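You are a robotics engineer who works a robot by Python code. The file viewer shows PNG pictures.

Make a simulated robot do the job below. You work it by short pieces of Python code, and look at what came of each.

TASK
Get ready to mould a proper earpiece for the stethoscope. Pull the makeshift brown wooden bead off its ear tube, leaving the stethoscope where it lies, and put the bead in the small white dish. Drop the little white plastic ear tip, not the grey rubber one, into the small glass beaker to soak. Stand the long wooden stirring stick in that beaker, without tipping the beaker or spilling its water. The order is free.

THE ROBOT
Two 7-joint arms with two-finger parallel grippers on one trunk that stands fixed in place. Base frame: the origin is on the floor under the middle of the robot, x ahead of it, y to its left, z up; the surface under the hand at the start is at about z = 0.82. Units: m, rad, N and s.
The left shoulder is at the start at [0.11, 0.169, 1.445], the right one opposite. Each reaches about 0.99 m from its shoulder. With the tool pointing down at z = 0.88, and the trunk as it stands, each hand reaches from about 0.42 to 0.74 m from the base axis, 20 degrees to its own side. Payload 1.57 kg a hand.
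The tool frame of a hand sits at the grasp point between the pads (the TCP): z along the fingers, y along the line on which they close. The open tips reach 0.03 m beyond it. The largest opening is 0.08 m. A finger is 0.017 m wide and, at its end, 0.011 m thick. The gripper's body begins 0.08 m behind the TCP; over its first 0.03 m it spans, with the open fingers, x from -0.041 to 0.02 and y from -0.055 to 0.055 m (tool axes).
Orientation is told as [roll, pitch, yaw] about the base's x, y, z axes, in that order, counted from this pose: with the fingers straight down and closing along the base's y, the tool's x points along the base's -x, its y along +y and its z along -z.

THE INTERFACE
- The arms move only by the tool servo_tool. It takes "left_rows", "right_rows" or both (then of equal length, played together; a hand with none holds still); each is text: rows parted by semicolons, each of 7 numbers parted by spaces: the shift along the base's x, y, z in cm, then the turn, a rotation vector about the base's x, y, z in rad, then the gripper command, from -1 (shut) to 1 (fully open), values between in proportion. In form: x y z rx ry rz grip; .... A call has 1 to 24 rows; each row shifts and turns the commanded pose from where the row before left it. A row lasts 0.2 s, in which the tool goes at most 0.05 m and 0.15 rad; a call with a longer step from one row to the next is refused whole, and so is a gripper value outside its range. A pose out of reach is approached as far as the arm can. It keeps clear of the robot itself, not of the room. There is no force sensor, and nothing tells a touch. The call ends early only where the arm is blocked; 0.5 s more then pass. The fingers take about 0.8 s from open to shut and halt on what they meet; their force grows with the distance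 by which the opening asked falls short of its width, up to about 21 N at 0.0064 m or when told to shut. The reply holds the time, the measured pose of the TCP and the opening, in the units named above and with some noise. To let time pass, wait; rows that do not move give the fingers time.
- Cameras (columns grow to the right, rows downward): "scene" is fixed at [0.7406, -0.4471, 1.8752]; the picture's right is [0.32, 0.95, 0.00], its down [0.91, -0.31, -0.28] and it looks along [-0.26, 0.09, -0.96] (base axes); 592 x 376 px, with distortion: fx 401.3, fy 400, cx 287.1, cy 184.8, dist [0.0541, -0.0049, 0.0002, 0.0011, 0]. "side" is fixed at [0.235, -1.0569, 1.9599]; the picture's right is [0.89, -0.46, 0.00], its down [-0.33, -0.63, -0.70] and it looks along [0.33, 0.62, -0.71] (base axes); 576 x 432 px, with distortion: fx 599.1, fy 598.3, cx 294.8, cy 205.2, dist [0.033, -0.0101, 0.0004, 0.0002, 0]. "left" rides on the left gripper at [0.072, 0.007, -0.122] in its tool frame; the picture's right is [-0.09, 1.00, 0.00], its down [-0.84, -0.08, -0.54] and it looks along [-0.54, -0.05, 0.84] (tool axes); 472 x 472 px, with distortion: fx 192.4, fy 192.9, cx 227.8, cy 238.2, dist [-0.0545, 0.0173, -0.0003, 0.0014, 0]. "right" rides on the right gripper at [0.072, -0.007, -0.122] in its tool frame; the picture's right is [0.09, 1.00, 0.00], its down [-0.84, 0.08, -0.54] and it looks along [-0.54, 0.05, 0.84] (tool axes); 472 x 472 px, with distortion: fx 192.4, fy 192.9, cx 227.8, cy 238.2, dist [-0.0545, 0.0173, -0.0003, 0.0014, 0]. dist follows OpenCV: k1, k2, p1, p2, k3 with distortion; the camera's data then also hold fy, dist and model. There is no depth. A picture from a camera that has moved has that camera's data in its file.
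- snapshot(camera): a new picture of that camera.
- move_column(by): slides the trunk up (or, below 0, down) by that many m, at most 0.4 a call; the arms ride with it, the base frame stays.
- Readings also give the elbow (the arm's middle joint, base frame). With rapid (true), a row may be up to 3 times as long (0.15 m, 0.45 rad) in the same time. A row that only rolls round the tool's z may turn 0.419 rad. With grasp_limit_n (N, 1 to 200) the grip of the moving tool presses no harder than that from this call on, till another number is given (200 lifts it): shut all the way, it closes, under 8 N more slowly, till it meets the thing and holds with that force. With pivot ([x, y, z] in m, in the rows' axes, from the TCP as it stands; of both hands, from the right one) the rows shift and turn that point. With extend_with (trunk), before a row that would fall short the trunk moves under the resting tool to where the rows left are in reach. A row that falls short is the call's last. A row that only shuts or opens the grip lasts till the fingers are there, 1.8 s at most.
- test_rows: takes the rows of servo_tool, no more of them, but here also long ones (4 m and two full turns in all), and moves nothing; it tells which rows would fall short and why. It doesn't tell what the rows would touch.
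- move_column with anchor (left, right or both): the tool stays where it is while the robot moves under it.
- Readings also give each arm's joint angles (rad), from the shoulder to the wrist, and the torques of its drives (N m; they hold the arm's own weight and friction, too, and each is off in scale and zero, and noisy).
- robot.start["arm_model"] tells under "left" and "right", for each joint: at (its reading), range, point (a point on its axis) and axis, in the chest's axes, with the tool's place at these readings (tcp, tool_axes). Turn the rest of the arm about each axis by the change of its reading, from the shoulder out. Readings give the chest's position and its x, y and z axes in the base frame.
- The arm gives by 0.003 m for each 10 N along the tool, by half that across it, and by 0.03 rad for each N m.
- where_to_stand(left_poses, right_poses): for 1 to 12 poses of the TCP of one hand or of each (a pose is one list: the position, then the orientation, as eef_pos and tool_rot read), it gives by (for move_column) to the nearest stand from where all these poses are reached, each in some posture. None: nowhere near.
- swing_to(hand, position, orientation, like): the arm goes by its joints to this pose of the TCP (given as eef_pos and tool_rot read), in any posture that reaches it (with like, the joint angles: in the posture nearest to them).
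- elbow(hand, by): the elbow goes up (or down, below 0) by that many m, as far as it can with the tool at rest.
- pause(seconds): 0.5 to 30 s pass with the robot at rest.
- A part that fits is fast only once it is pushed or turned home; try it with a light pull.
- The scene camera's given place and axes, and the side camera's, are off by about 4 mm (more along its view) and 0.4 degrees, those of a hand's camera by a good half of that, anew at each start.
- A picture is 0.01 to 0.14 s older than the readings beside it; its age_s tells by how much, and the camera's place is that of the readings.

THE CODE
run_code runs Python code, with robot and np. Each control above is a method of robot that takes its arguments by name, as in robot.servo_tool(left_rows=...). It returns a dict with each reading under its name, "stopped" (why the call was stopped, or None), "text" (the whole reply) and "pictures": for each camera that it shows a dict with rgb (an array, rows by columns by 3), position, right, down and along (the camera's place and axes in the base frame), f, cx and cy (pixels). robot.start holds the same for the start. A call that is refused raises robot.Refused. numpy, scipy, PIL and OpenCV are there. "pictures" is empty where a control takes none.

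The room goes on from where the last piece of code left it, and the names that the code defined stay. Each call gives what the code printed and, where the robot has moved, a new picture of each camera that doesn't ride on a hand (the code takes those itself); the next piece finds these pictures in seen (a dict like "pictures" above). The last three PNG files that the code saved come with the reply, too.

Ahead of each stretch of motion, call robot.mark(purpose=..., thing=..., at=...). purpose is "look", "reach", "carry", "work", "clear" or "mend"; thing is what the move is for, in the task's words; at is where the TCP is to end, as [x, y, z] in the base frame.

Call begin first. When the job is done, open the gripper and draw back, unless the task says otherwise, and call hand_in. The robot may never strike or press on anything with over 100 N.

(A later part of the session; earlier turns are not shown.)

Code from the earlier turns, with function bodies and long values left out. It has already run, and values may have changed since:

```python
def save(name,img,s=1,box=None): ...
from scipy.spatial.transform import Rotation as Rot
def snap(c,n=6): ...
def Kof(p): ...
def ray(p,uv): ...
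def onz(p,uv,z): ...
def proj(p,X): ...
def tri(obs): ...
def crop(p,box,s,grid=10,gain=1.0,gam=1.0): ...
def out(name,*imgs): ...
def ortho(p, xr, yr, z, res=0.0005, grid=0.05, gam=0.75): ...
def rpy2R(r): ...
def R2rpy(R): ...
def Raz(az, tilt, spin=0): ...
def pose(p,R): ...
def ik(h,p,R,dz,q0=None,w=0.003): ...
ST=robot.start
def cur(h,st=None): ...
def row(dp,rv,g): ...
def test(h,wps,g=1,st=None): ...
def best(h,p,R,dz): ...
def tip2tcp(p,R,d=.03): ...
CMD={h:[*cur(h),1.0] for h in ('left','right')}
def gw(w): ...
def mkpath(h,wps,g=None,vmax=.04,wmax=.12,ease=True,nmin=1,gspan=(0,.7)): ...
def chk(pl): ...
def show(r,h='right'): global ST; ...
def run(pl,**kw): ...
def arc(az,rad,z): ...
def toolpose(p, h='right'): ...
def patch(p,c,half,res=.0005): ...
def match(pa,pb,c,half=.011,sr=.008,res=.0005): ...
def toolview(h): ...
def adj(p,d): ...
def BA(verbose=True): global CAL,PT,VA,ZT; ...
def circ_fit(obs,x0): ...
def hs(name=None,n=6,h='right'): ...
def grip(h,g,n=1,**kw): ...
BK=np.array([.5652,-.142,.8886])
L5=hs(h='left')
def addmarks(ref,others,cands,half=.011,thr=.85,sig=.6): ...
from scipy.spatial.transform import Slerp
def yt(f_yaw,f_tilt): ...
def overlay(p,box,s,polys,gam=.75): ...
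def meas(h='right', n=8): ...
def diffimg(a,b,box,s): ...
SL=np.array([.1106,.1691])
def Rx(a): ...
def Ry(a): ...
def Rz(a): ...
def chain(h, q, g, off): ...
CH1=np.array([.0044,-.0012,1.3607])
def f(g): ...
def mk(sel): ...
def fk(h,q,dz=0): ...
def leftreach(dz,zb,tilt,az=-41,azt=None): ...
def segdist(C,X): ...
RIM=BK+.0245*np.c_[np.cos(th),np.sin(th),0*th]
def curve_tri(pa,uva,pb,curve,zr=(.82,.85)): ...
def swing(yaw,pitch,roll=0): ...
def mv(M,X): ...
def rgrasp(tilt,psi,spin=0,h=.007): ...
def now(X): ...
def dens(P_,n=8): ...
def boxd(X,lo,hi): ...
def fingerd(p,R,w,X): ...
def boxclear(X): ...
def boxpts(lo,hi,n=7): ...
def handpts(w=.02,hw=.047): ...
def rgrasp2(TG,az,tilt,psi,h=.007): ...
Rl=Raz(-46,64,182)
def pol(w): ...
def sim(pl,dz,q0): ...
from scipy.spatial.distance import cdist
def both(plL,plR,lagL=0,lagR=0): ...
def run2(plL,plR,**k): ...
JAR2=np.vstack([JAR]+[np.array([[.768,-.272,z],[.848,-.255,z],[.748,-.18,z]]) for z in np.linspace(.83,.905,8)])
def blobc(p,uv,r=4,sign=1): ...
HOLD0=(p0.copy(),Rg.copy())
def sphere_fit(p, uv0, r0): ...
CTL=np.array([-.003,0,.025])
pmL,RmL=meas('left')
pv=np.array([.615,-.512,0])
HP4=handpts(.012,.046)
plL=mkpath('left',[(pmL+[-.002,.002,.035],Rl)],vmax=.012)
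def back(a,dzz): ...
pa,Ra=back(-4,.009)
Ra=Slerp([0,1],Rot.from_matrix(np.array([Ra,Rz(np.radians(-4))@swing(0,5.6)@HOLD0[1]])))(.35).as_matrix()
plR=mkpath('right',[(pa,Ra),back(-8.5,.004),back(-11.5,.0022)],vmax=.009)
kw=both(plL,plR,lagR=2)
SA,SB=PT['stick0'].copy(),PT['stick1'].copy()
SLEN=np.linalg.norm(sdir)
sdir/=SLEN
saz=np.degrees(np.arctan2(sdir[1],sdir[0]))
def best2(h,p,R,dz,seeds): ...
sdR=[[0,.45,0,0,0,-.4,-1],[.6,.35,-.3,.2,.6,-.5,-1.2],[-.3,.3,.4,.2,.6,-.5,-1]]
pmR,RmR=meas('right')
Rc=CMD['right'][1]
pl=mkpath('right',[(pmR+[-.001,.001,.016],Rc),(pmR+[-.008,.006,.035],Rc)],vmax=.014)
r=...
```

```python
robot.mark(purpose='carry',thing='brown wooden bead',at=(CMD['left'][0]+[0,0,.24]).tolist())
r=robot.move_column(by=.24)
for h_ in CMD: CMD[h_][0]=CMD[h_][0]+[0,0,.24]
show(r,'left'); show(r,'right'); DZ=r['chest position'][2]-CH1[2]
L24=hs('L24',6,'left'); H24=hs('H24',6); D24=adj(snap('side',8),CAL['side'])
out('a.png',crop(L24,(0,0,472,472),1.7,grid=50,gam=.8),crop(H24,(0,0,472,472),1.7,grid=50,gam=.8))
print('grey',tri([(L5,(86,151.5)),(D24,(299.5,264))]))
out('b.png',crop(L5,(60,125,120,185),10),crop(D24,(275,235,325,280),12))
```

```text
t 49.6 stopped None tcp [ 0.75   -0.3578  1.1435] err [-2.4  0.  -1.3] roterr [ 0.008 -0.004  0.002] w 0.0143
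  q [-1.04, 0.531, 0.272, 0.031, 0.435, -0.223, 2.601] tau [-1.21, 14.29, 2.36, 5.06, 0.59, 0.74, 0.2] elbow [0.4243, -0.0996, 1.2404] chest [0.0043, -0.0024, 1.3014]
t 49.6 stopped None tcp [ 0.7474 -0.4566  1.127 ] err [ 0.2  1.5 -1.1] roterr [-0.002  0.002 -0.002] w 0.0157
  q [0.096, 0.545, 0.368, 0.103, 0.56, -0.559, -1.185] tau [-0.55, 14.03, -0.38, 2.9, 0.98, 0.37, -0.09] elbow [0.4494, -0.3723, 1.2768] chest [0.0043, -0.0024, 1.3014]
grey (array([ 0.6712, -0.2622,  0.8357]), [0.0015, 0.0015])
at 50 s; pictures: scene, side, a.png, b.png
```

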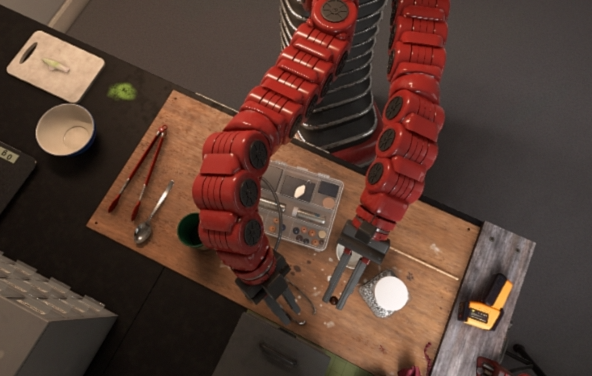

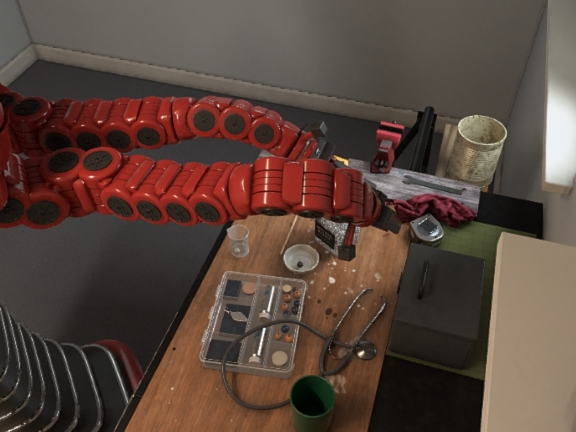

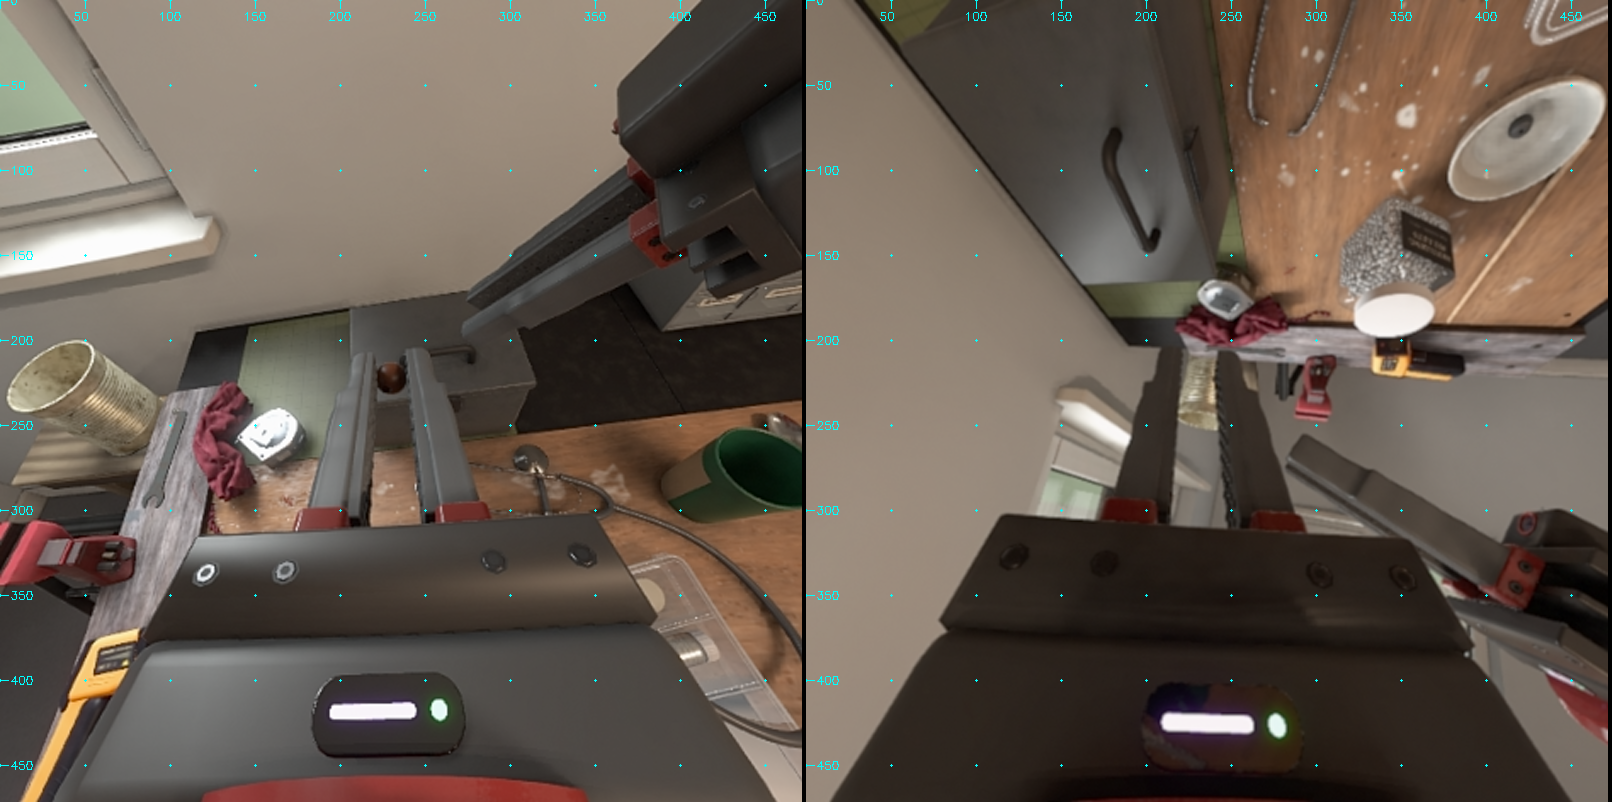

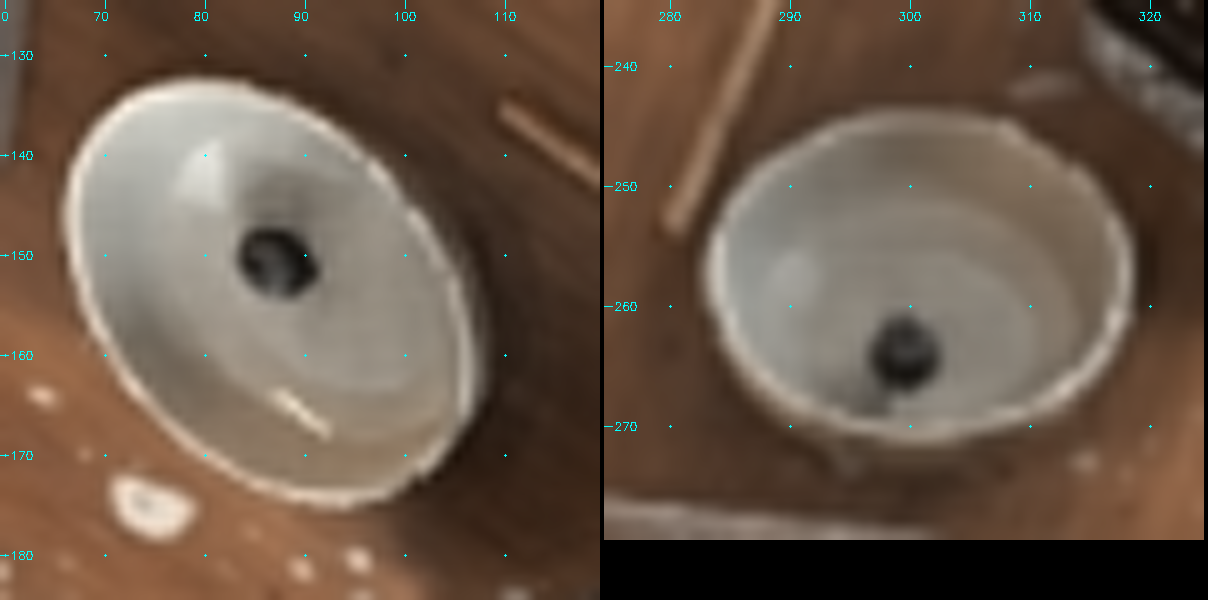

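```python
def wristpath(h,p1,R1,n=5,fpos=lambda s:s,frot=lambda s:s,L=.218):
    p0,Ra,_=CMD[h]; w0=p0-Ra[:,2]*L; w1=p1-R1[:,2]*L; sl=Slerp([0,1],Rot.from_matrix(np.array([Ra,R1]))); o=[]
    for s_ in np.linspace(0,1,n+1)[1:]:
        R=sl(float(np.clip(frot(s_),0,1))).as_matrix(); o.append((w0+(w1-w0)*fpos(s_)+R[:,2]*L,R))
    return o
CMD['left'][0]=np.array(ST['left_eef_pos'])
Rd=Raz(-42,25,180); CTL=np.array([-.004,0,.025])
bt=np.array([.674,-.2412,.852]); pD=bt-Rd@CTL
wps=wristpath('left',pD+[0,0,.03],Rd,4,frot=lambda s:1-(1-s)**1.3)+[(pD,Rd)]
pl=mkpath('left',wps,vmax=.032,wmax=.11)
r=chk(pl)
sL=sim(pl,DZ,ST['left_joint angles']); CR=fk('right',ST['right_joint angles'],DZ)[2]
for i,b_ in enumerate(sL): print(i,pl['P'][i].round(3),'jar %.3f'%cdist(b_[1],JAR2).min(),'rim %.3f'%segdist(b_[0],RIM),'arms %.3f'%segdist(CR[2:],dens(b_[0][2:],3)),b_[2].round(2))
```

```text
10 rows: every row is in reach
0 [ 0.75  -0.358  1.144] jar 0.209 rim 0.345 arms 0.098 [-1.02  0.53  0.26  0.03  0.44 -0.22  2.6 ]
1 [ 0.746 -0.351  1.127] jar 0.190 rim 0.332 arms 0.104 [-1.04  0.53  0.28  0.03  0.42 -0.23  2.62]
2 [ 0.74  -0.34   1.099] jar 0.158 rim 0.309 arms 0.120 [-1.07  0.53  0.3   0.02  0.39 -0.25  2.64]
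3 [ 0.731 -0.325  1.067] jar 0.122 rim 0.280 arms 0.147 [-1.09  0.53  0.32  0.01  0.34 -0.27  2.67]
4 [ 0.721 -0.31   1.035] jar 0.089 rim 0.249 arms 0.155 [-1.11  0.52  0.33  0.01  0.31 -0.28  2.7 ]
5 [ 0.71  -0.294  1.005] jar 0.061 rim 0.217 arms 0.155 [-1.12  0.52  0.34 -0.    0.27 -0.3   2.72]
6 [ 0.697 -0.276  0.975] jar 0.046 rim 0.185 arms 0.156 [-1.13  0.52  0.34 -0.01  0.24 -0.31  2.74]
7 [ 0.685 -0.259  0.946] jar 0.047 rim 0.153 arms 0.158 [-1.13  0.51  0.35 -0.01  0.22 -0.33  2.76]
8 [ 0.67  -0.239  0.917] jar 0.062 rim 0.119 arms 0.159 [-1.15  0.5   0.37 -0.02  0.21 -0.33  2.76]
9 [ 0.669 -0.237  0.891] jar 0.068 rim 0.107 arms 0.168 [-1.07  0.49  0.31 -0.02  0.21 -0.33  2.79]
10 [ 0.669 -0.237  0.876] jar 0.068 rim 0.101 arms 0.175 [-1.02  0.48  0.28 -0.02  0.22 -0.32  2.81]
at 50 s; pictures: scene, side
```

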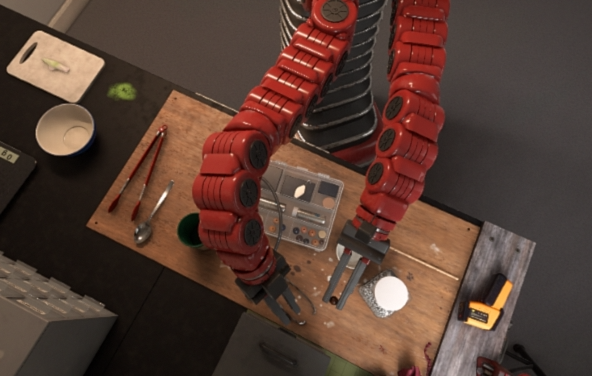

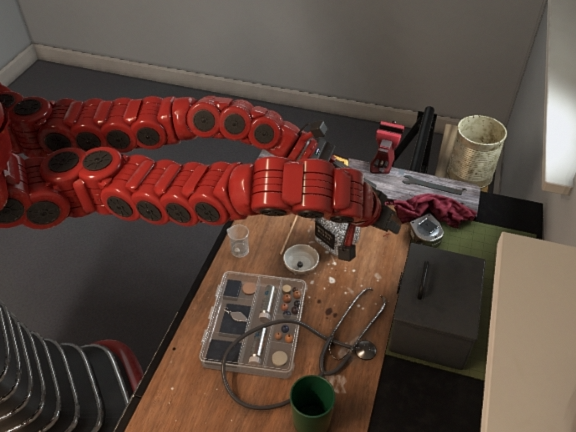

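```python
robot.mark(purpose='carry',thing='brown wooden bead',at=pD.tolist())
r=run(pl)
L25=hs('L25',8,'left'); pmL,RmL=meas('left'); D25=adj(snap('side',8),CAL['side'])
print('bead',pmL+RmL@CTL)
out('a.png',crop(L25,(160,150,310,290),6,gam=.75),crop(D25,(270,225,330,285),10,gam=.8))
```

```text
t 53.0 stopped None tcp [ 0.6684 -0.236   0.8783] err [-0.4  0.6  2. ] roterr [ 0.008  0.002 -0.001] w 0.0143
  q [-1.031, 0.483, 0.284, -0.028, 0.209, -0.314, 2.796] tau [-1.1, 12.08, 2.94, 3.8, 0.36, 0.32, 0.14] elbow [0.4247, -0.0816, 1.171] chest [0.0044, -0.0023, 1.3014]
bead [ 0.6763 -0.2392  0.8531]
at 53 s; pictures: scene, side, a.png
```

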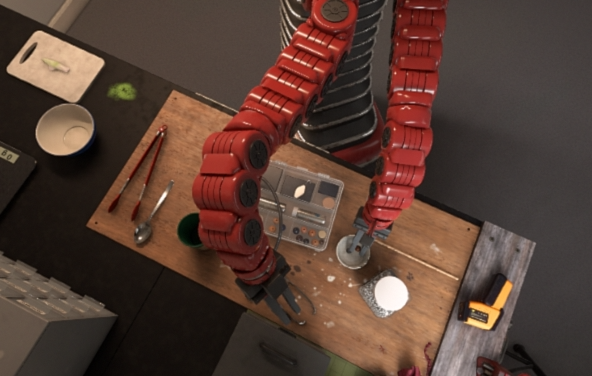

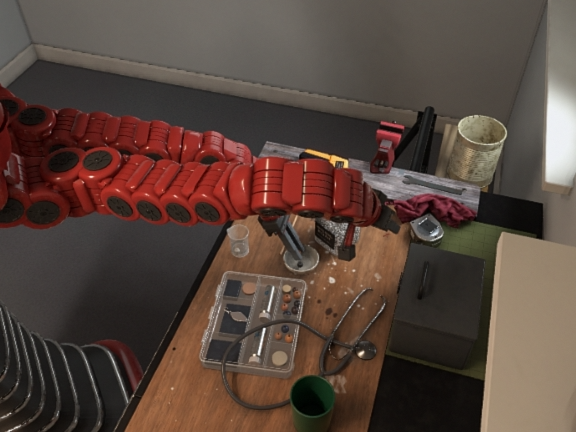

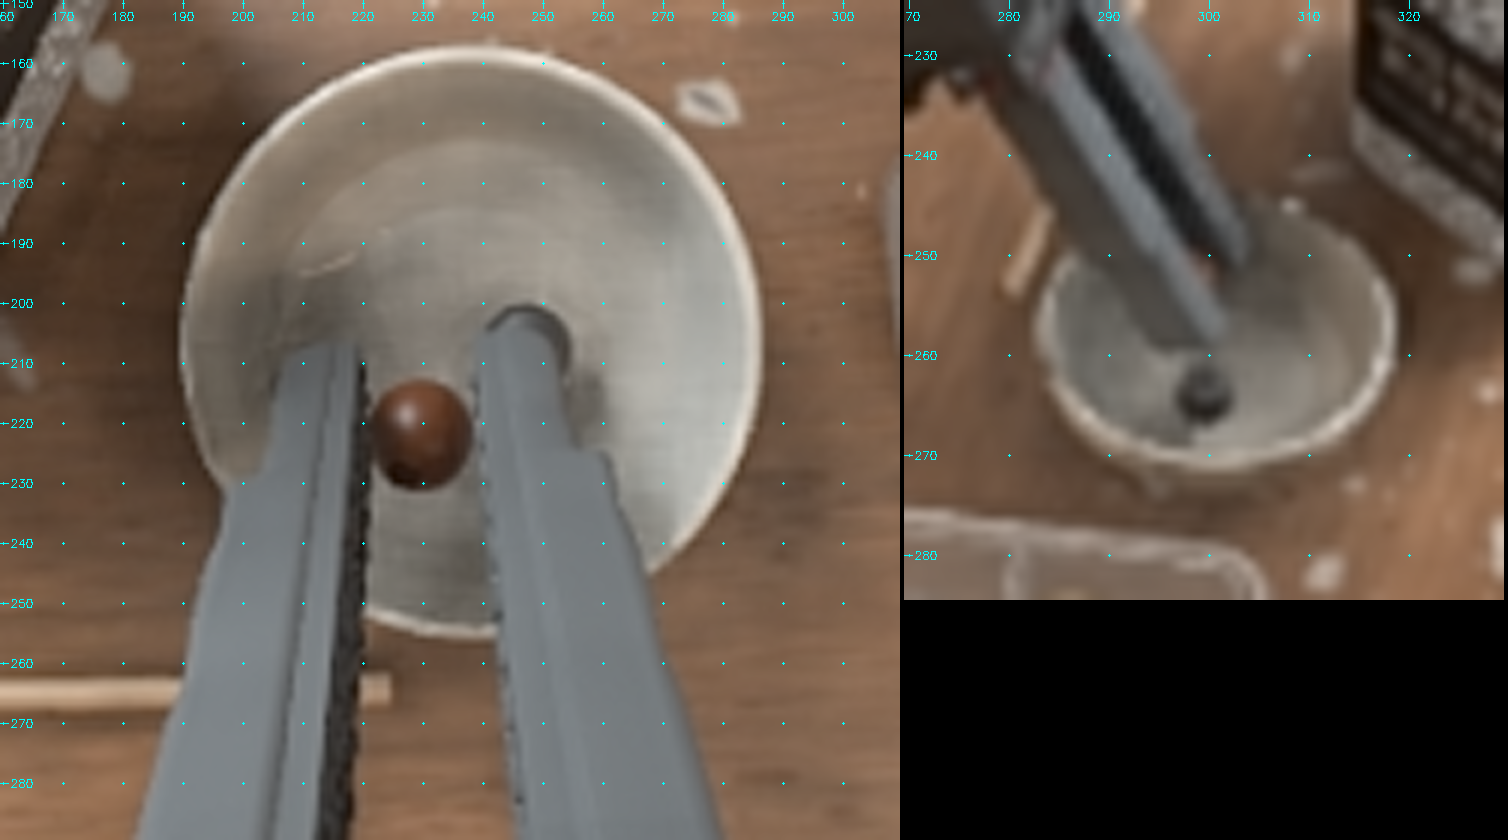

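```python
CMD['left'][0]=pmL.copy(); tgt=pmL+[0,0,-.007]
pl=mkpath('left',[(tgt,Rd)],vmax=.004,ease=False); pl['rows']+= [row([0]*3,[0]*3,-1),row([0]*3,[0]*3,gw(.022))]; pl['end'][2]=gw(.022)
robot.mark(purpose='carry',thing='brown wooden bead',at=tgt.tolist())
r=run(pl)
L26=hs('L26',8,'left'); pmL,RmL=meas('left'); D26=adj(snap('side',8),CAL['side'])
out('a.png',crop(L26,(160,150,310,290),6,gam=.75),crop(D26,(270,225,330,285),10,gam=.8))
out('b.png',crop(L26,(0,220,240,320),6,gam=.8))
```

```text
t 54.2 stopped None tcp [ 0.6697 -0.2357  0.8702] err [-1.5 -1.  -0.3] roterr [ 0.005 -0.003 -0.005] w 0.0227
  q [-1.023, 0.478, 0.278, -0.028, 0.215, -0.307, 2.796] tau [-0.88, 12.23, 3.62, 3.59, 0.23, 0.36, 0.17] elbow [0.4261, -0.0809, 1.1629] chest [0.0043, -0.0023, 1.3015]
at 54 s; pictures: scene, side, a.png, b.png
```

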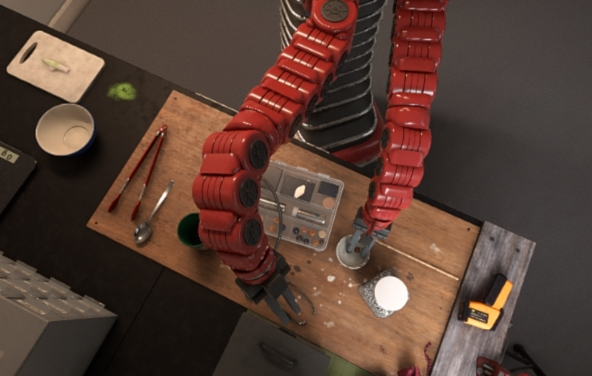

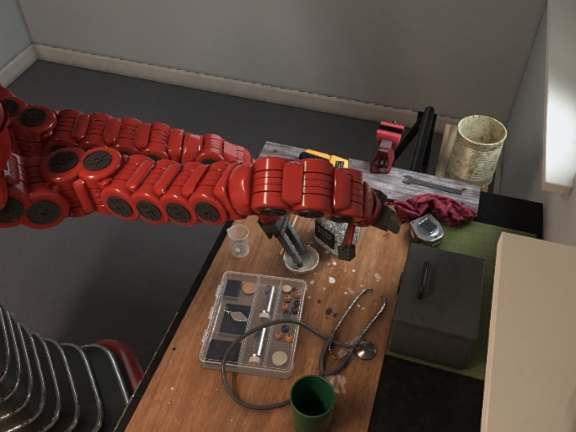

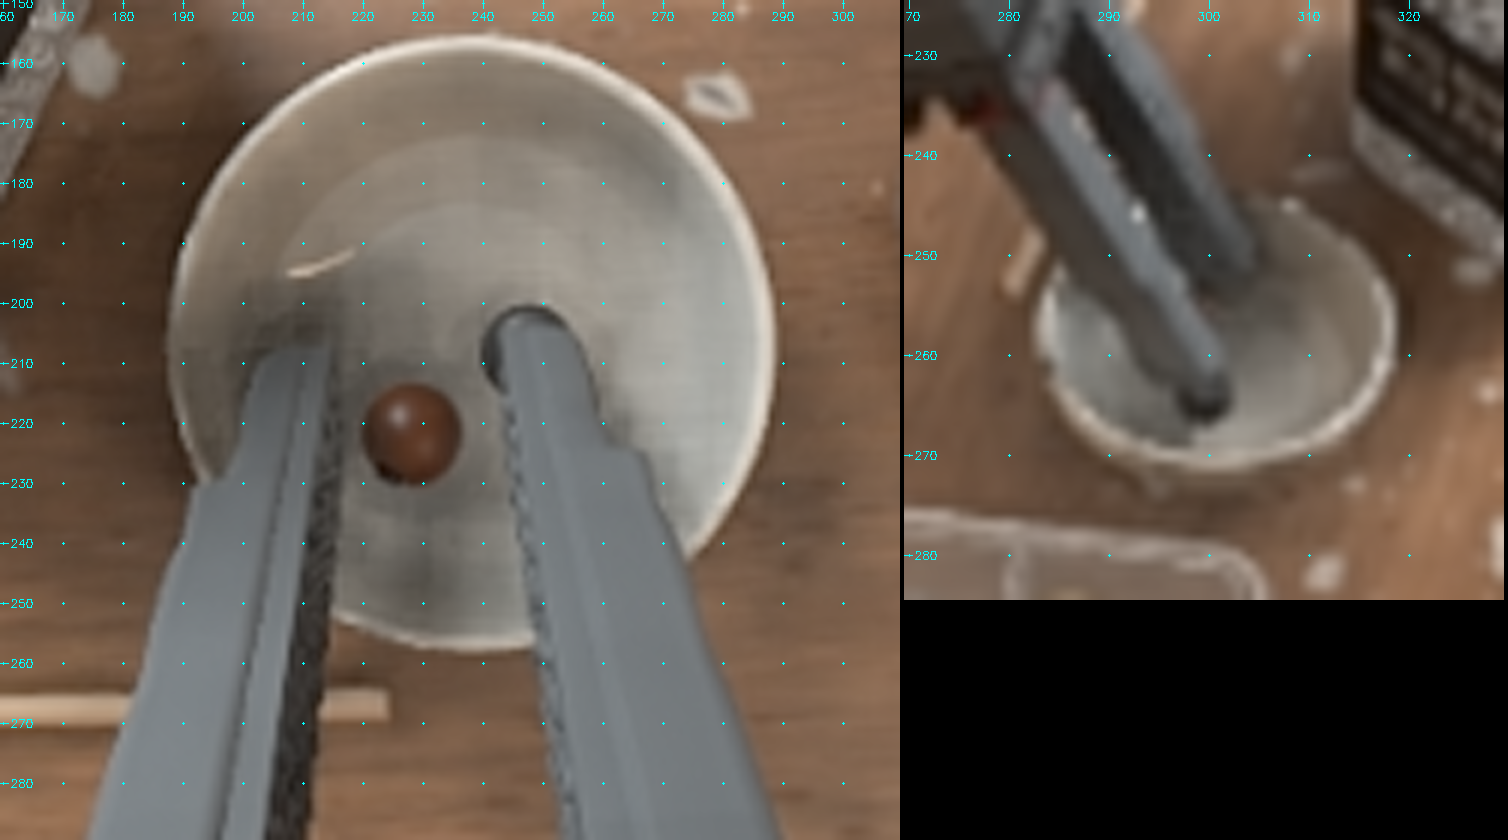

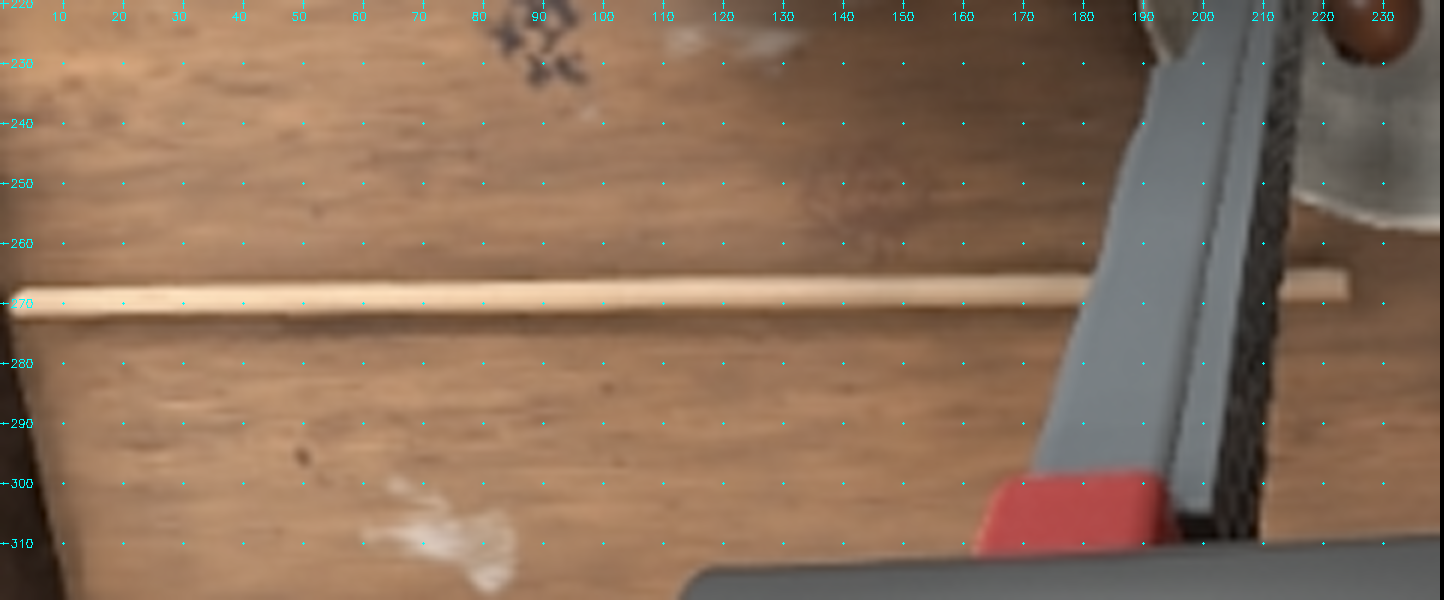

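```python
print('stick from L26',onz(L26,(224,267),.8215),onz(L26,(2,270),.8215),onz(L26,(110,268.4),.8215))
CMD['left'][0]=pmL.copy()
def aboutL(a,p,R): Mz=Rz(np.radians(a)); s=np.r_[SL,0]; return s+Mz@(p-s),Mz@R
pU=pmL+[0,0,.06]
Rpk=Raz(-42,20,180)
wl=[(pU,Rd),aboutL(6,pmL+[0,0,.135],Rd),aboutL(20,pmL+[0,0,.185],Rd),aboutL(36,pmL+[0,0,.20],Rd)]
plL=mkpath('left',wl,g=1,vmax=.04,gspan=(.3,.9))
pmR,RmR=meas('right'); CMD['right'][0]=pmR.copy()
Rs=Raz(saz,6); sg=.108
SG=SA+sdir*sg; SG[2]=.8215
pgs=np.r_[SG[:2],.8218]-Rs@np.array([.0085,0,.03])+Rs[:,0]*.0085*np.array([1,1,0])
preS=pgs+[0,0,.028]; print(pgs)
wr=wristpath('right',preS+[-.004,-.004,.05],Rs,4,frot=lambda s:1-(1-s)**1.4)
SR=np.array([.1106,-.169])
for i,(p,R) in enumerate(wr[:-1]):
    s_=(i+1)/4; w=p-R[:,2]*.218; d_=w[:2]-SR; rr=np.linalg.norm(d_); print(rr)
    wr[i]=(p+np.r_[d_/rr*(.605-rr),0]+[0,0,.035*np.sin(np.pi*s_)],R)
plR=mkpath('right',wr+[(preS,Rs)],g=gw(.024),vmax=.036)
kw=both(plL,plR,lagR=3); r=robot.test_rows(**kw); print(len(plL['rows']),len(plR['rows']),r['text'])
sR=sim(plR,DZ,ST['right_joint angles']); sL=sim(plL,DZ,ST['left_joint angles'])
for i in range(len(sR)+3):
    a=sR[int(np.clip(i-3,0,len(sR)-1))]; b=sL[min(i,len(sL)-1)]
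    print(i,'arms %.3f hands %.3f'%(segdist(a[0][2:],dens(b[0][2:],3)),cdist(a[1],b[1]).min()),'L jar %.3f'%cdist(b[1],JAR2).min(),'R jar %.3f box %.3f'%(cdist(a[1],JAR2).min(),boxclear(a[1])),'e %.3f %.3f'%(a[3],b[3]),a[0][-1].round(3),b[0][-1].round(3))
```

```text
stick from L26 [ 0.6495 -0.2019  0.8215] [ 0.8294 -0.0216  0.8215] [ 0.7367 -0.115   0.8215]
[ 0.7214 -0.1285  0.8525]
0.5777860667495255
0.568420399839009
0.5729488531198292
15 13 every row is in reach
0 arms 0.183 hands 0.189 L jar 0.066 R jar 0.236 box 0.156 e 0.000 0.000 [ 0.746 -0.456  1.129] [ 0.671 -0.237  0.872]
1 arms 0.173 hands 0.181 L jar 0.066 R jar 0.236 box 0.156 e 0.000 0.000 [ 0.746 -0.456  1.129] [ 0.671 -0.237  0.893]
2 arms 0.163 hands 0.170 L jar 0.059 R jar 0.236 box 0.156 e 0.000 0.000 [ 0.746 -0.456  1.129] [ 0.671 -0.237  0.926]
3 arms 0.160 hands 0.168 L jar 0.047 R jar 0.236 box 0.156 e 0.000 0.000 [ 0.746 -0.456  1.129] [ 0.678 -0.228  0.96 ]
4 arms 0.167 hands 0.166 L jar 0.043 R jar 0.218 box 0.149 e 0.000 0.000 [ 0.749 -0.439  1.121] [ 0.696 -0.2    0.989]
5 arms 0.174 hands 0.157 L jar 0.059 R jar 0.188 box 0.139 e 0.000 0.000 [ 0.755 -0.411  1.107] [ 0.714 -0.171  1.01 ]
6 arms 0.178 hands 0.151 L jar 0.074 R jar 0.153 box 0.134 e 0.000 0.000 [ 0.756 -0.377  1.09 ] [ 0.73  -0.14   1.025]
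7 arms 0.180 hands 0.156 L jar 0.095 R jar 0.122 box 0.136 e 0.000 0.000 [ 0.756 -0.343  1.074] [ 0.747 -0.105  1.038]
8 arms 0.185 hands 0.156 L jar 0.123 R jar 0.094 box 0.144 e 0.000 0.000 [ 0.755 -0.309  1.056] [ 0.762 -0.068  1.048]
9 arms 0.187 hands 0.158 L jar 0.155 R jar 0.070 box 0.158 e 0.000 0.000 [ 0.753 -0.277  1.037] [ 0.774 -0.03   1.055]
10 arms 0.188 hands 0.165 L jar 0.189 R jar 0.048 box 0.177 e 0.000 0.000 [ 0.75  -0.245  1.017] [0.782 0.007 1.06 ]
11 arms 0.192 hands 0.175 L jar 0.225 R jar 0.026 box 0.199 e 0.000 0.000 [ 0.744 -0.214  0.995] [0.79  0.045 1.065]
12 arms 0.189 hands 0.182 L jar 0.262 R jar 0.013 box 0.231 e 0.000 0.000 [ 0.734 -0.179  0.975] [0.796 0.084 1.068]
13 arms 0.189 hands 0.191 L jar 0.301 R jar 0.026 box 0.256 e 0.000 0.000 [ 0.722 -0.146  0.954] [0.801 0.123 1.071]
14 arms 0.200 hands 0.212 L jar 0.330 R jar 0.032 box 0.262 e 0.000 0.000 [ 0.717 -0.132  0.927] [0.803 0.154 1.072]
15 arms 0.212 hands 0.230 L jar 0.346 R jar 0.030 box 0.259 e 0.000 0.000 [ 0.719 -0.129  0.899] [0.803 0.17  1.072]
16 arms 0.218 hands 0.231 L jar 0.346 R jar 0.028 box 0.257 e 0.000 0.000 [ 0.721 -0.128  0.883] [0.803 0.17  1.072]
at 54 s; pictures: scene, side
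```

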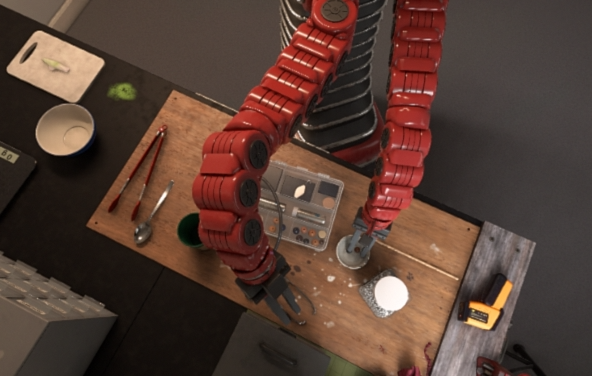

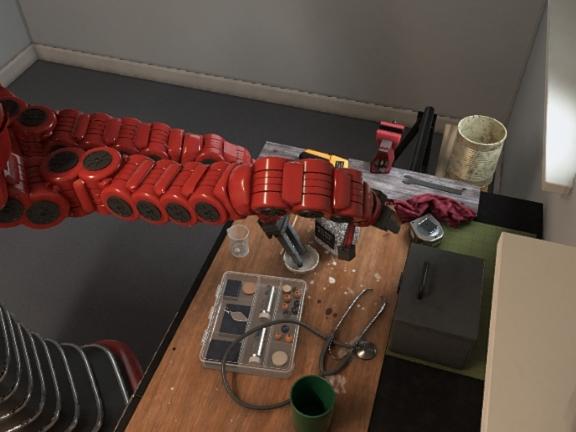

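```python
wr=wristpath('right',preS+[-.012,-.004,.105],Rs,4,frot=lambda s:1-(1-s)**1.6)
for i,(p,R) in enumerate(wr[:-1]):
    s_=(i+1)/4; w=p-R[:,2]*.218; d_=w[:2]-SR; rr=np.linalg.norm(d_)
    wr[i]=(p+np.r_[d_/rr*(.592-rr),0]+[0,0,.015*np.sin(np.pi*s_)],R)
plR=mkpath('right',wr+[(preS+[-.002,0,.05],Rs),(preS,Rs)],g=gw(.024),vmax=.036)
kw=both(plL,plR,lagR=4); r=robot.test_rows(**kw); print(len(plL['rows']),len(plR['rows']),r['text'])
sR=sim(plR,DZ,ST['right_joint angles']); mj=1; ma=1
for i in range(len(sR)+4):
    a=sR[int(np.clip(i-4,0,len(sR)-1))]; b=sL[min(i,len(sL)-1)]
    mj=min(mj,cdist(a[1],JAR2).min()); ma=min(ma,segdist(a[0][2:],dens(b[0][2:],3)))
print('jar',mj,'arms',ma)
if 'every row' in r['text'] and mj>.025:
    robot.mark(purpose='reach',thing='wooden stirring stick (right hand); left hand draws back',at=preS.tolist())
    r=run2(plL,plR,lagR=4)
    H27=hs('H27',8); L27=hs('L27',6,'left')
    out('a.png',overlay(H27,(150,40,330,300),4,[(np.linspace(SA,SB,10),(0,255,0))]),crop(L27,(0,0,472,472),2,grid=50))
```

```text
15 15 every row is in reach
jar 0.02813174537716633 arms 0.16029200410674346
t 58.6 stopped None tcp [0.8    0.171  1.0701] err [-3.1  0.8  0.2] roterr [ 0.005  0.003 -0.005] w 0.0802
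  q [-0.588, 0.552, 0.414, 0.072, 0.086, -0.501, 2.791] tau [-1.02, 10.6, 2.28, 4.47, 0.33, 0.27, 0.24] elbow [0.5008, 0.1391, 1.2747] chest [0.005, 0.0015, 1.3023]
t 58.6 stopped None tcp [ 0.7229 -0.1284  0.8817] err [1.5 0.1 1.2] roterr [ 0.004  0.001 -0.003] w 0.0237
  q [-0.429, 0.489, 0.269, 0.0, 0.138, -0.471, -0.901] tau [-0.95, 14.12, 0.18, 2.66, -0.05, 0.09, -0.11] elbow [0.5154, -0.1337, 1.1891] chest [0.005, 0.0015, 1.3023]
at 59 s; pictures: scene, side, a.png
```

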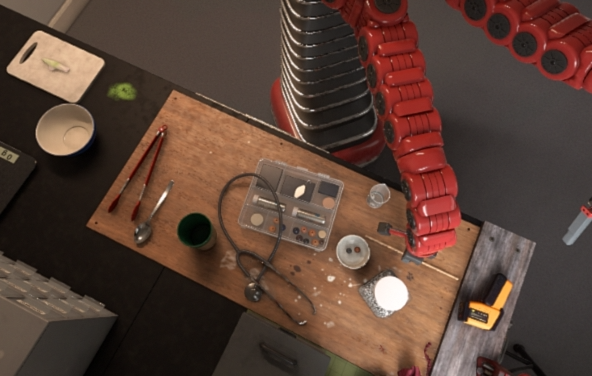

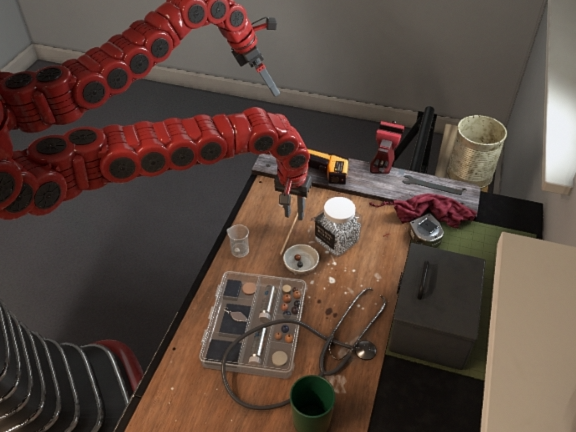

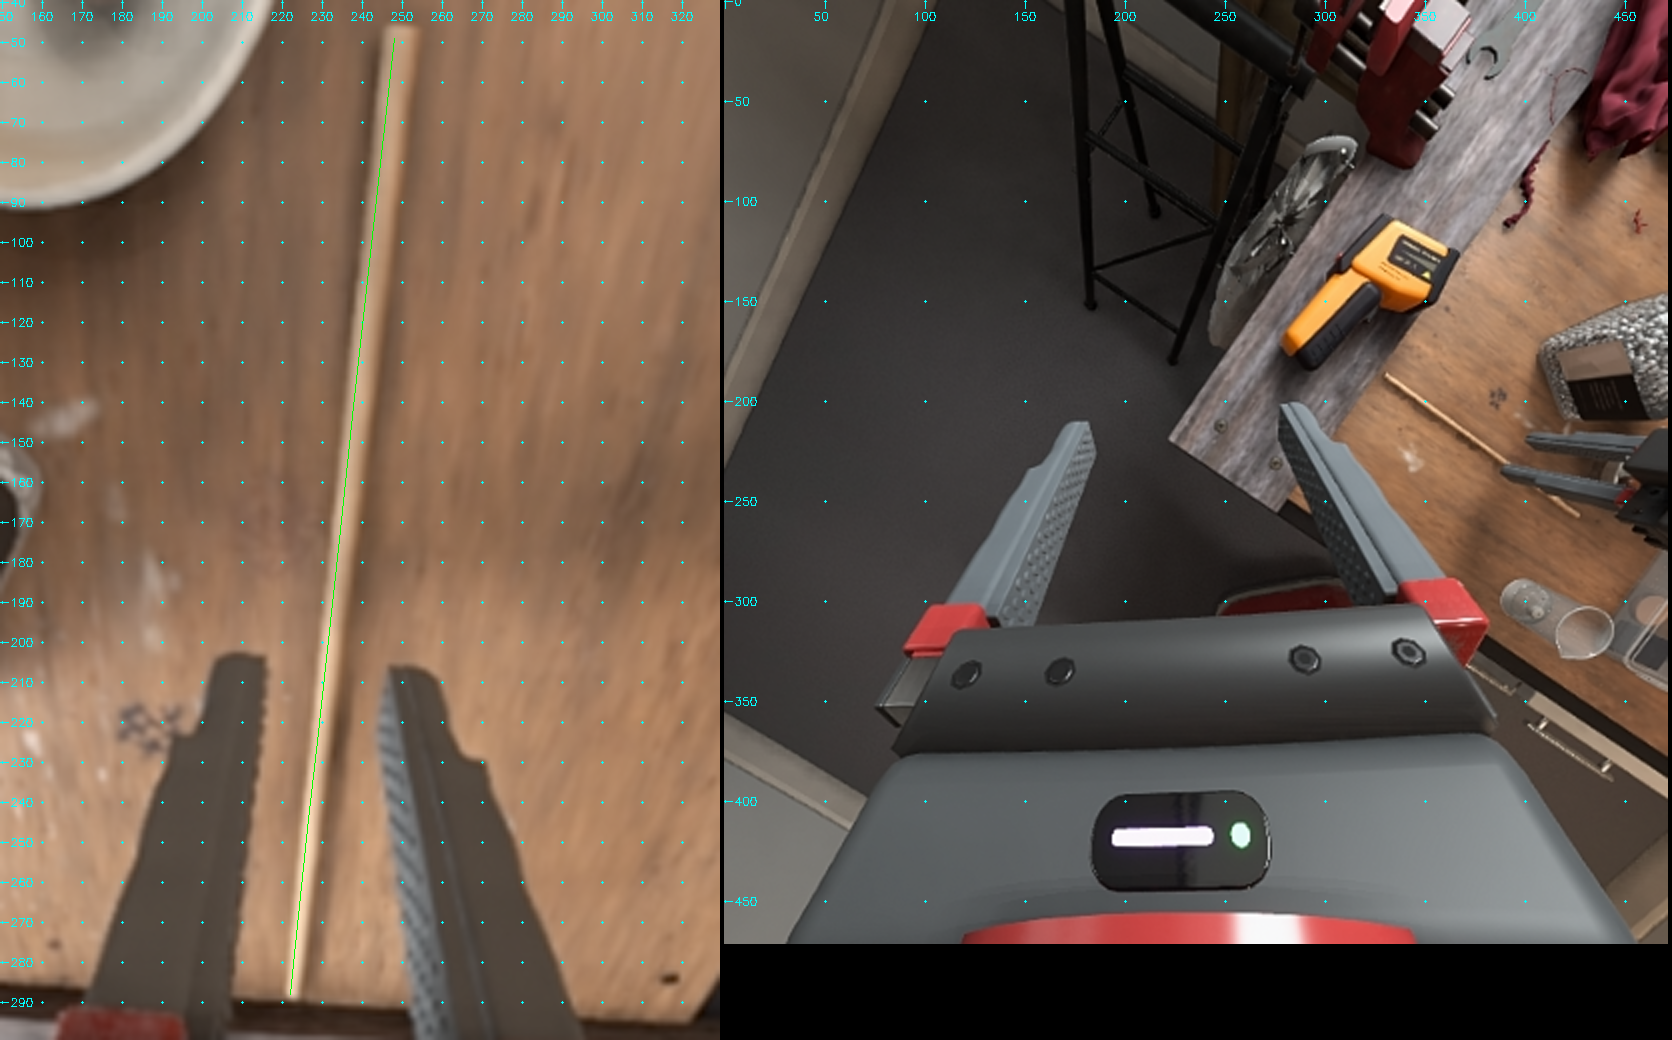

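```python
pmR,RmR=meas('right'); CMD['right'][0]=(pmR+ST['right_eef_pos'])/2
sA=onz(H27,(249.6,46),.8215); sM=onz(H27,(232.5,200),.8215); sB=onz(H27,(222.8,289),.8215); print(sA,sM,sB,pmR)
off=(sM-pmR)@Rs[:,1]; print('lateral',off)
tgt=np.r_[CMD['right'][0][:2],.853]+Rs[:,1]*off
pl=mkpath('right',[(tgt+[0,0,.006],Rs),(tgt,Rs)],g=gw(.016),vmax=.009)
r=chk(pl)
if 'every row' in r['text']:
    robot.mark(purpose='reach',thing='wooden stirring stick',at=tgt.tolist())
    r=run(pl)
    H28=hs('H28',8); L28=hs('L28',8,'left'); pmR,RmR=meas('right'); print(pmR)
    out('a.png',crop(H28,(190,170,275,250),10,gam=.8),crop(L28,(350,200,420,260),10))
```

```text
[ 0.6453 -0.2033  0.8215] [ 0.7247 -0.1237  0.8215] [ 0.8269 -0.021   0.8215] [ 0.7226 -0.1295  0.8816]
lateral 0.002653917531591207
4 rows: every row is in reach
t 60.0 stopped None tcp [ 0.7206 -0.1266  0.8538] err [-0.3  0.5  0.8] roterr [ 0.004  0.004 -0.003] w 0.0163
  q [-0.367, 0.469, 0.222, 0.002, 0.152, -0.456, -0.878] tau [-0.68, 15.05, 0.42, 2.69, 0.14, 0.01, -0.16] elbow [0.5144, -0.1344, 1.1653] chest [0.005, 0.0016, 1.3023]
[ 0.7192 -0.1279  0.851 ]
at 60 s; pictures: scene, side, a.png
```

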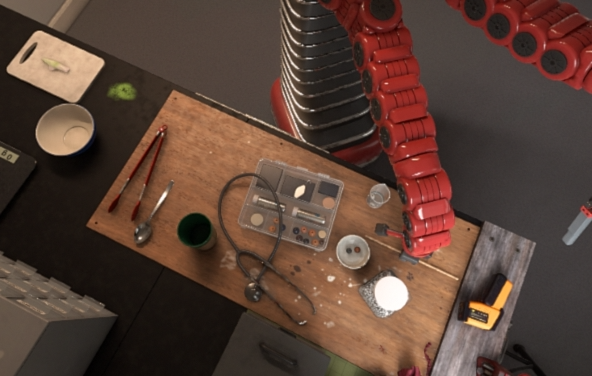

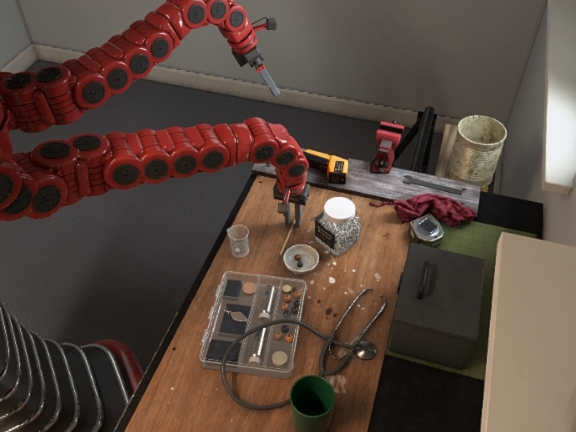

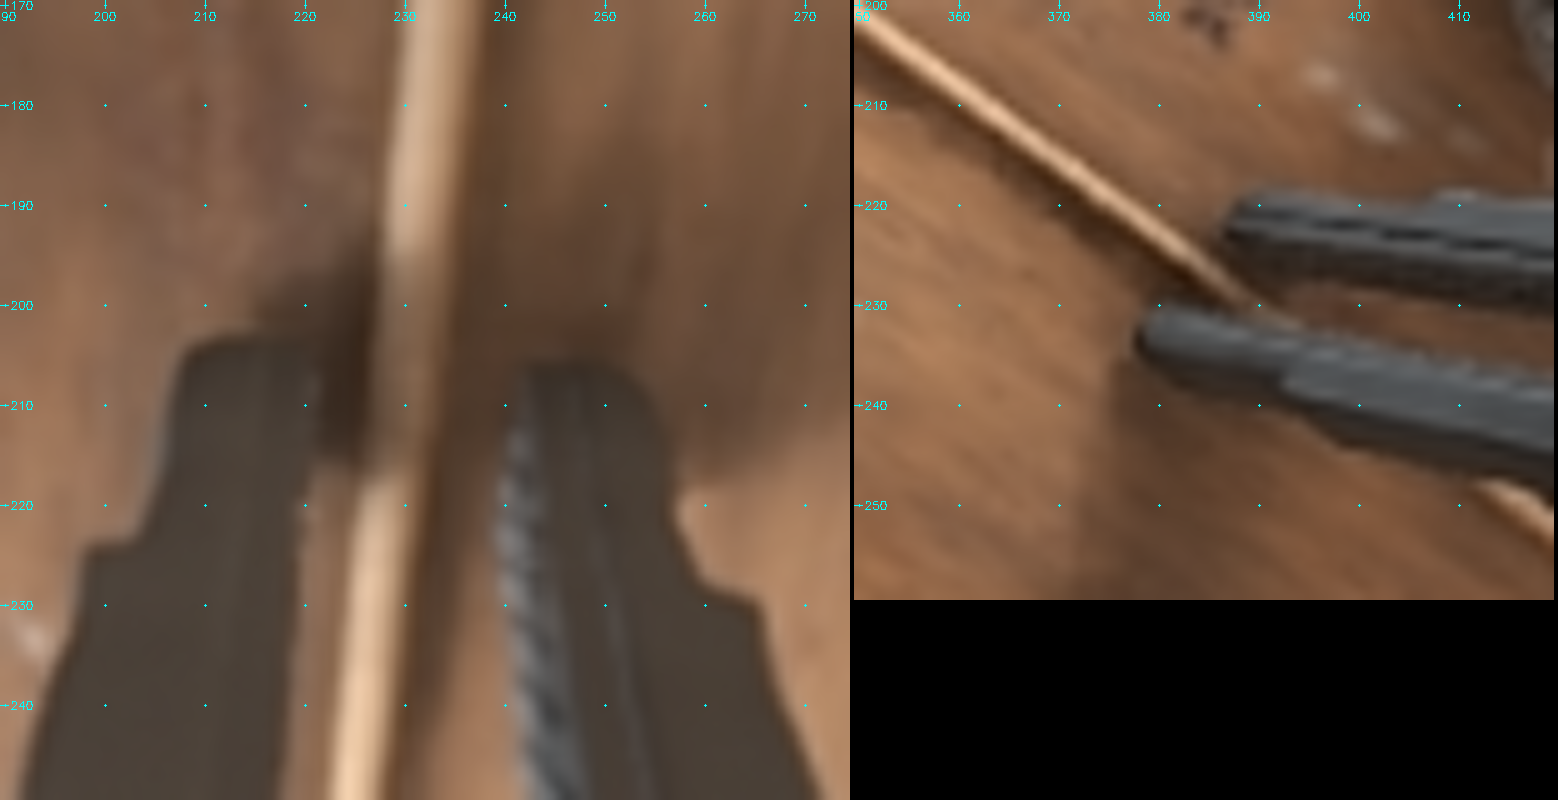

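```python
tgt=CMD['right'][0]+[0,0,-.0025]
pl=mkpath('right',[(tgt,Rs)],g=gw(.012),vmax=.0015,ease=False,gspan=(-1,0))
robot.mark(purpose='reach',thing='wooden stirring stick',at=tgt.tolist())
r=run(pl)
H29=hs('H29',8); L29=hs('L29',8,'left'); pmR,RmR=meas('right'); print(pmR)
out('a.png',crop(H29,(190,170,275,250),10,gam=.8),crop(L29,(350,200,420,260),10))
```

```text
t 60.8 stopped None tcp [ 0.7188 -0.1277  0.8511] err [-2.1 -0.6  0.6] roterr [-0.001 -0.    -0.004] w 0.0121
  q [-0.398, 0.469, 0.243, -0.002, 0.159, -0.45, -0.888] tau [0.47, 14.31, -0.16, 2.68, -0.05, 0.29, -0.07] elbow [0.5147, -0.1301, 1.1679] chest [0.005, 0.0015, 1.3023]
[ 0.7187 -0.1274  0.85  ]
at 61 s; pictures: scene, side, a.png
```

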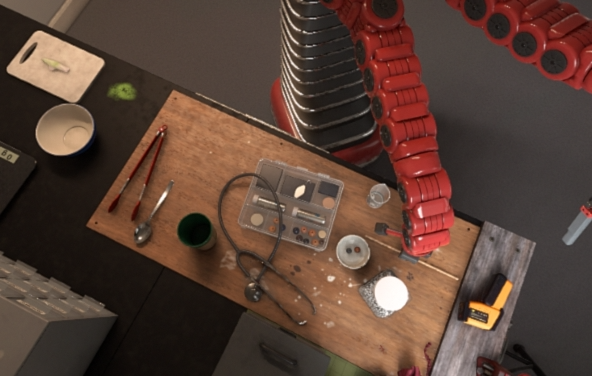

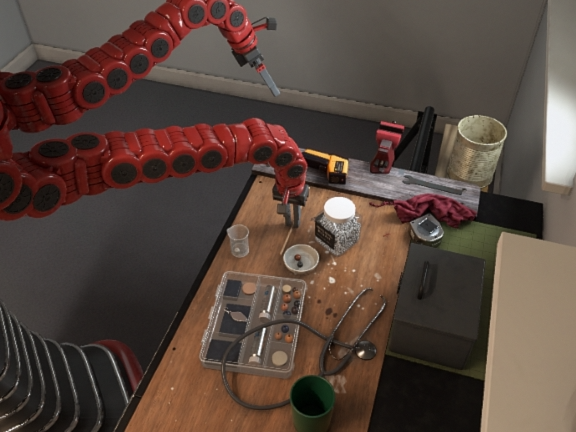

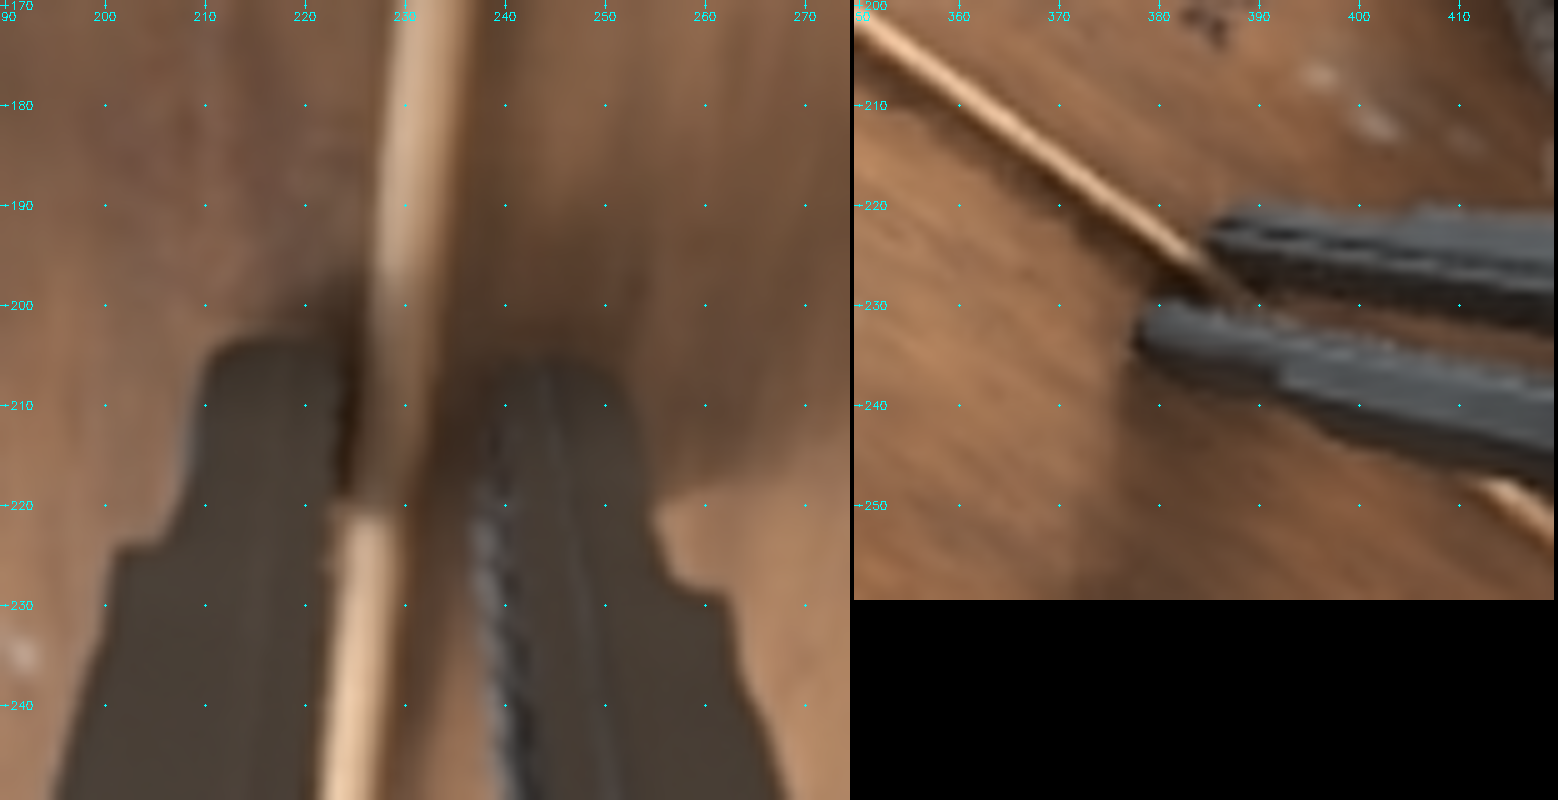

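```python
tgt=CMD['right'][0]+[0,0,-.0013]-Rs[:,1]*.0007
pl=mkpath('right',[(tgt,Rs)]); pl['rows']+=[row([0]*3,[0]*3,gw(.012)),row([0]*3,[0]*3,-1)]; pl['end'][2]=-1
robot.mark(purpose='reach',thing='wooden stirring stick',at=tgt.tolist())
r=run(pl,grasp_limit_n=15)
H30=hs('H30',8); L30=hs('L30',8,'left'); pmR,RmR=meas('right'); print(pmR)
out('a.png',crop(H30,(190,170,275,250),10,gam=.8),crop(L30,(350,200,420,260),10))
out('b.png',crop(H30,(150,0,330,310),3,gam=.8))
```

```text
t 62.8 stopped None tcp [ 0.7214 -0.1285  0.8513] err [ 0.  -0.9  2.1] roterr [-0.001  0.003 -0.003] w 0.0045
  q [-0.356, 0.466, 0.215, 0.005, 0.154, -0.456, -0.874] tau [0.78, 12.11, 0.45, 1.3, -0.15, 0.18, -0.08] elbow [0.513, -0.1357, 1.1632] chest [0.0046, 0.0017, 1.3023]
[ 0.7216 -0.1274  0.851 ]
at 63 s; pictures: scene, side, a.png, b.png
```

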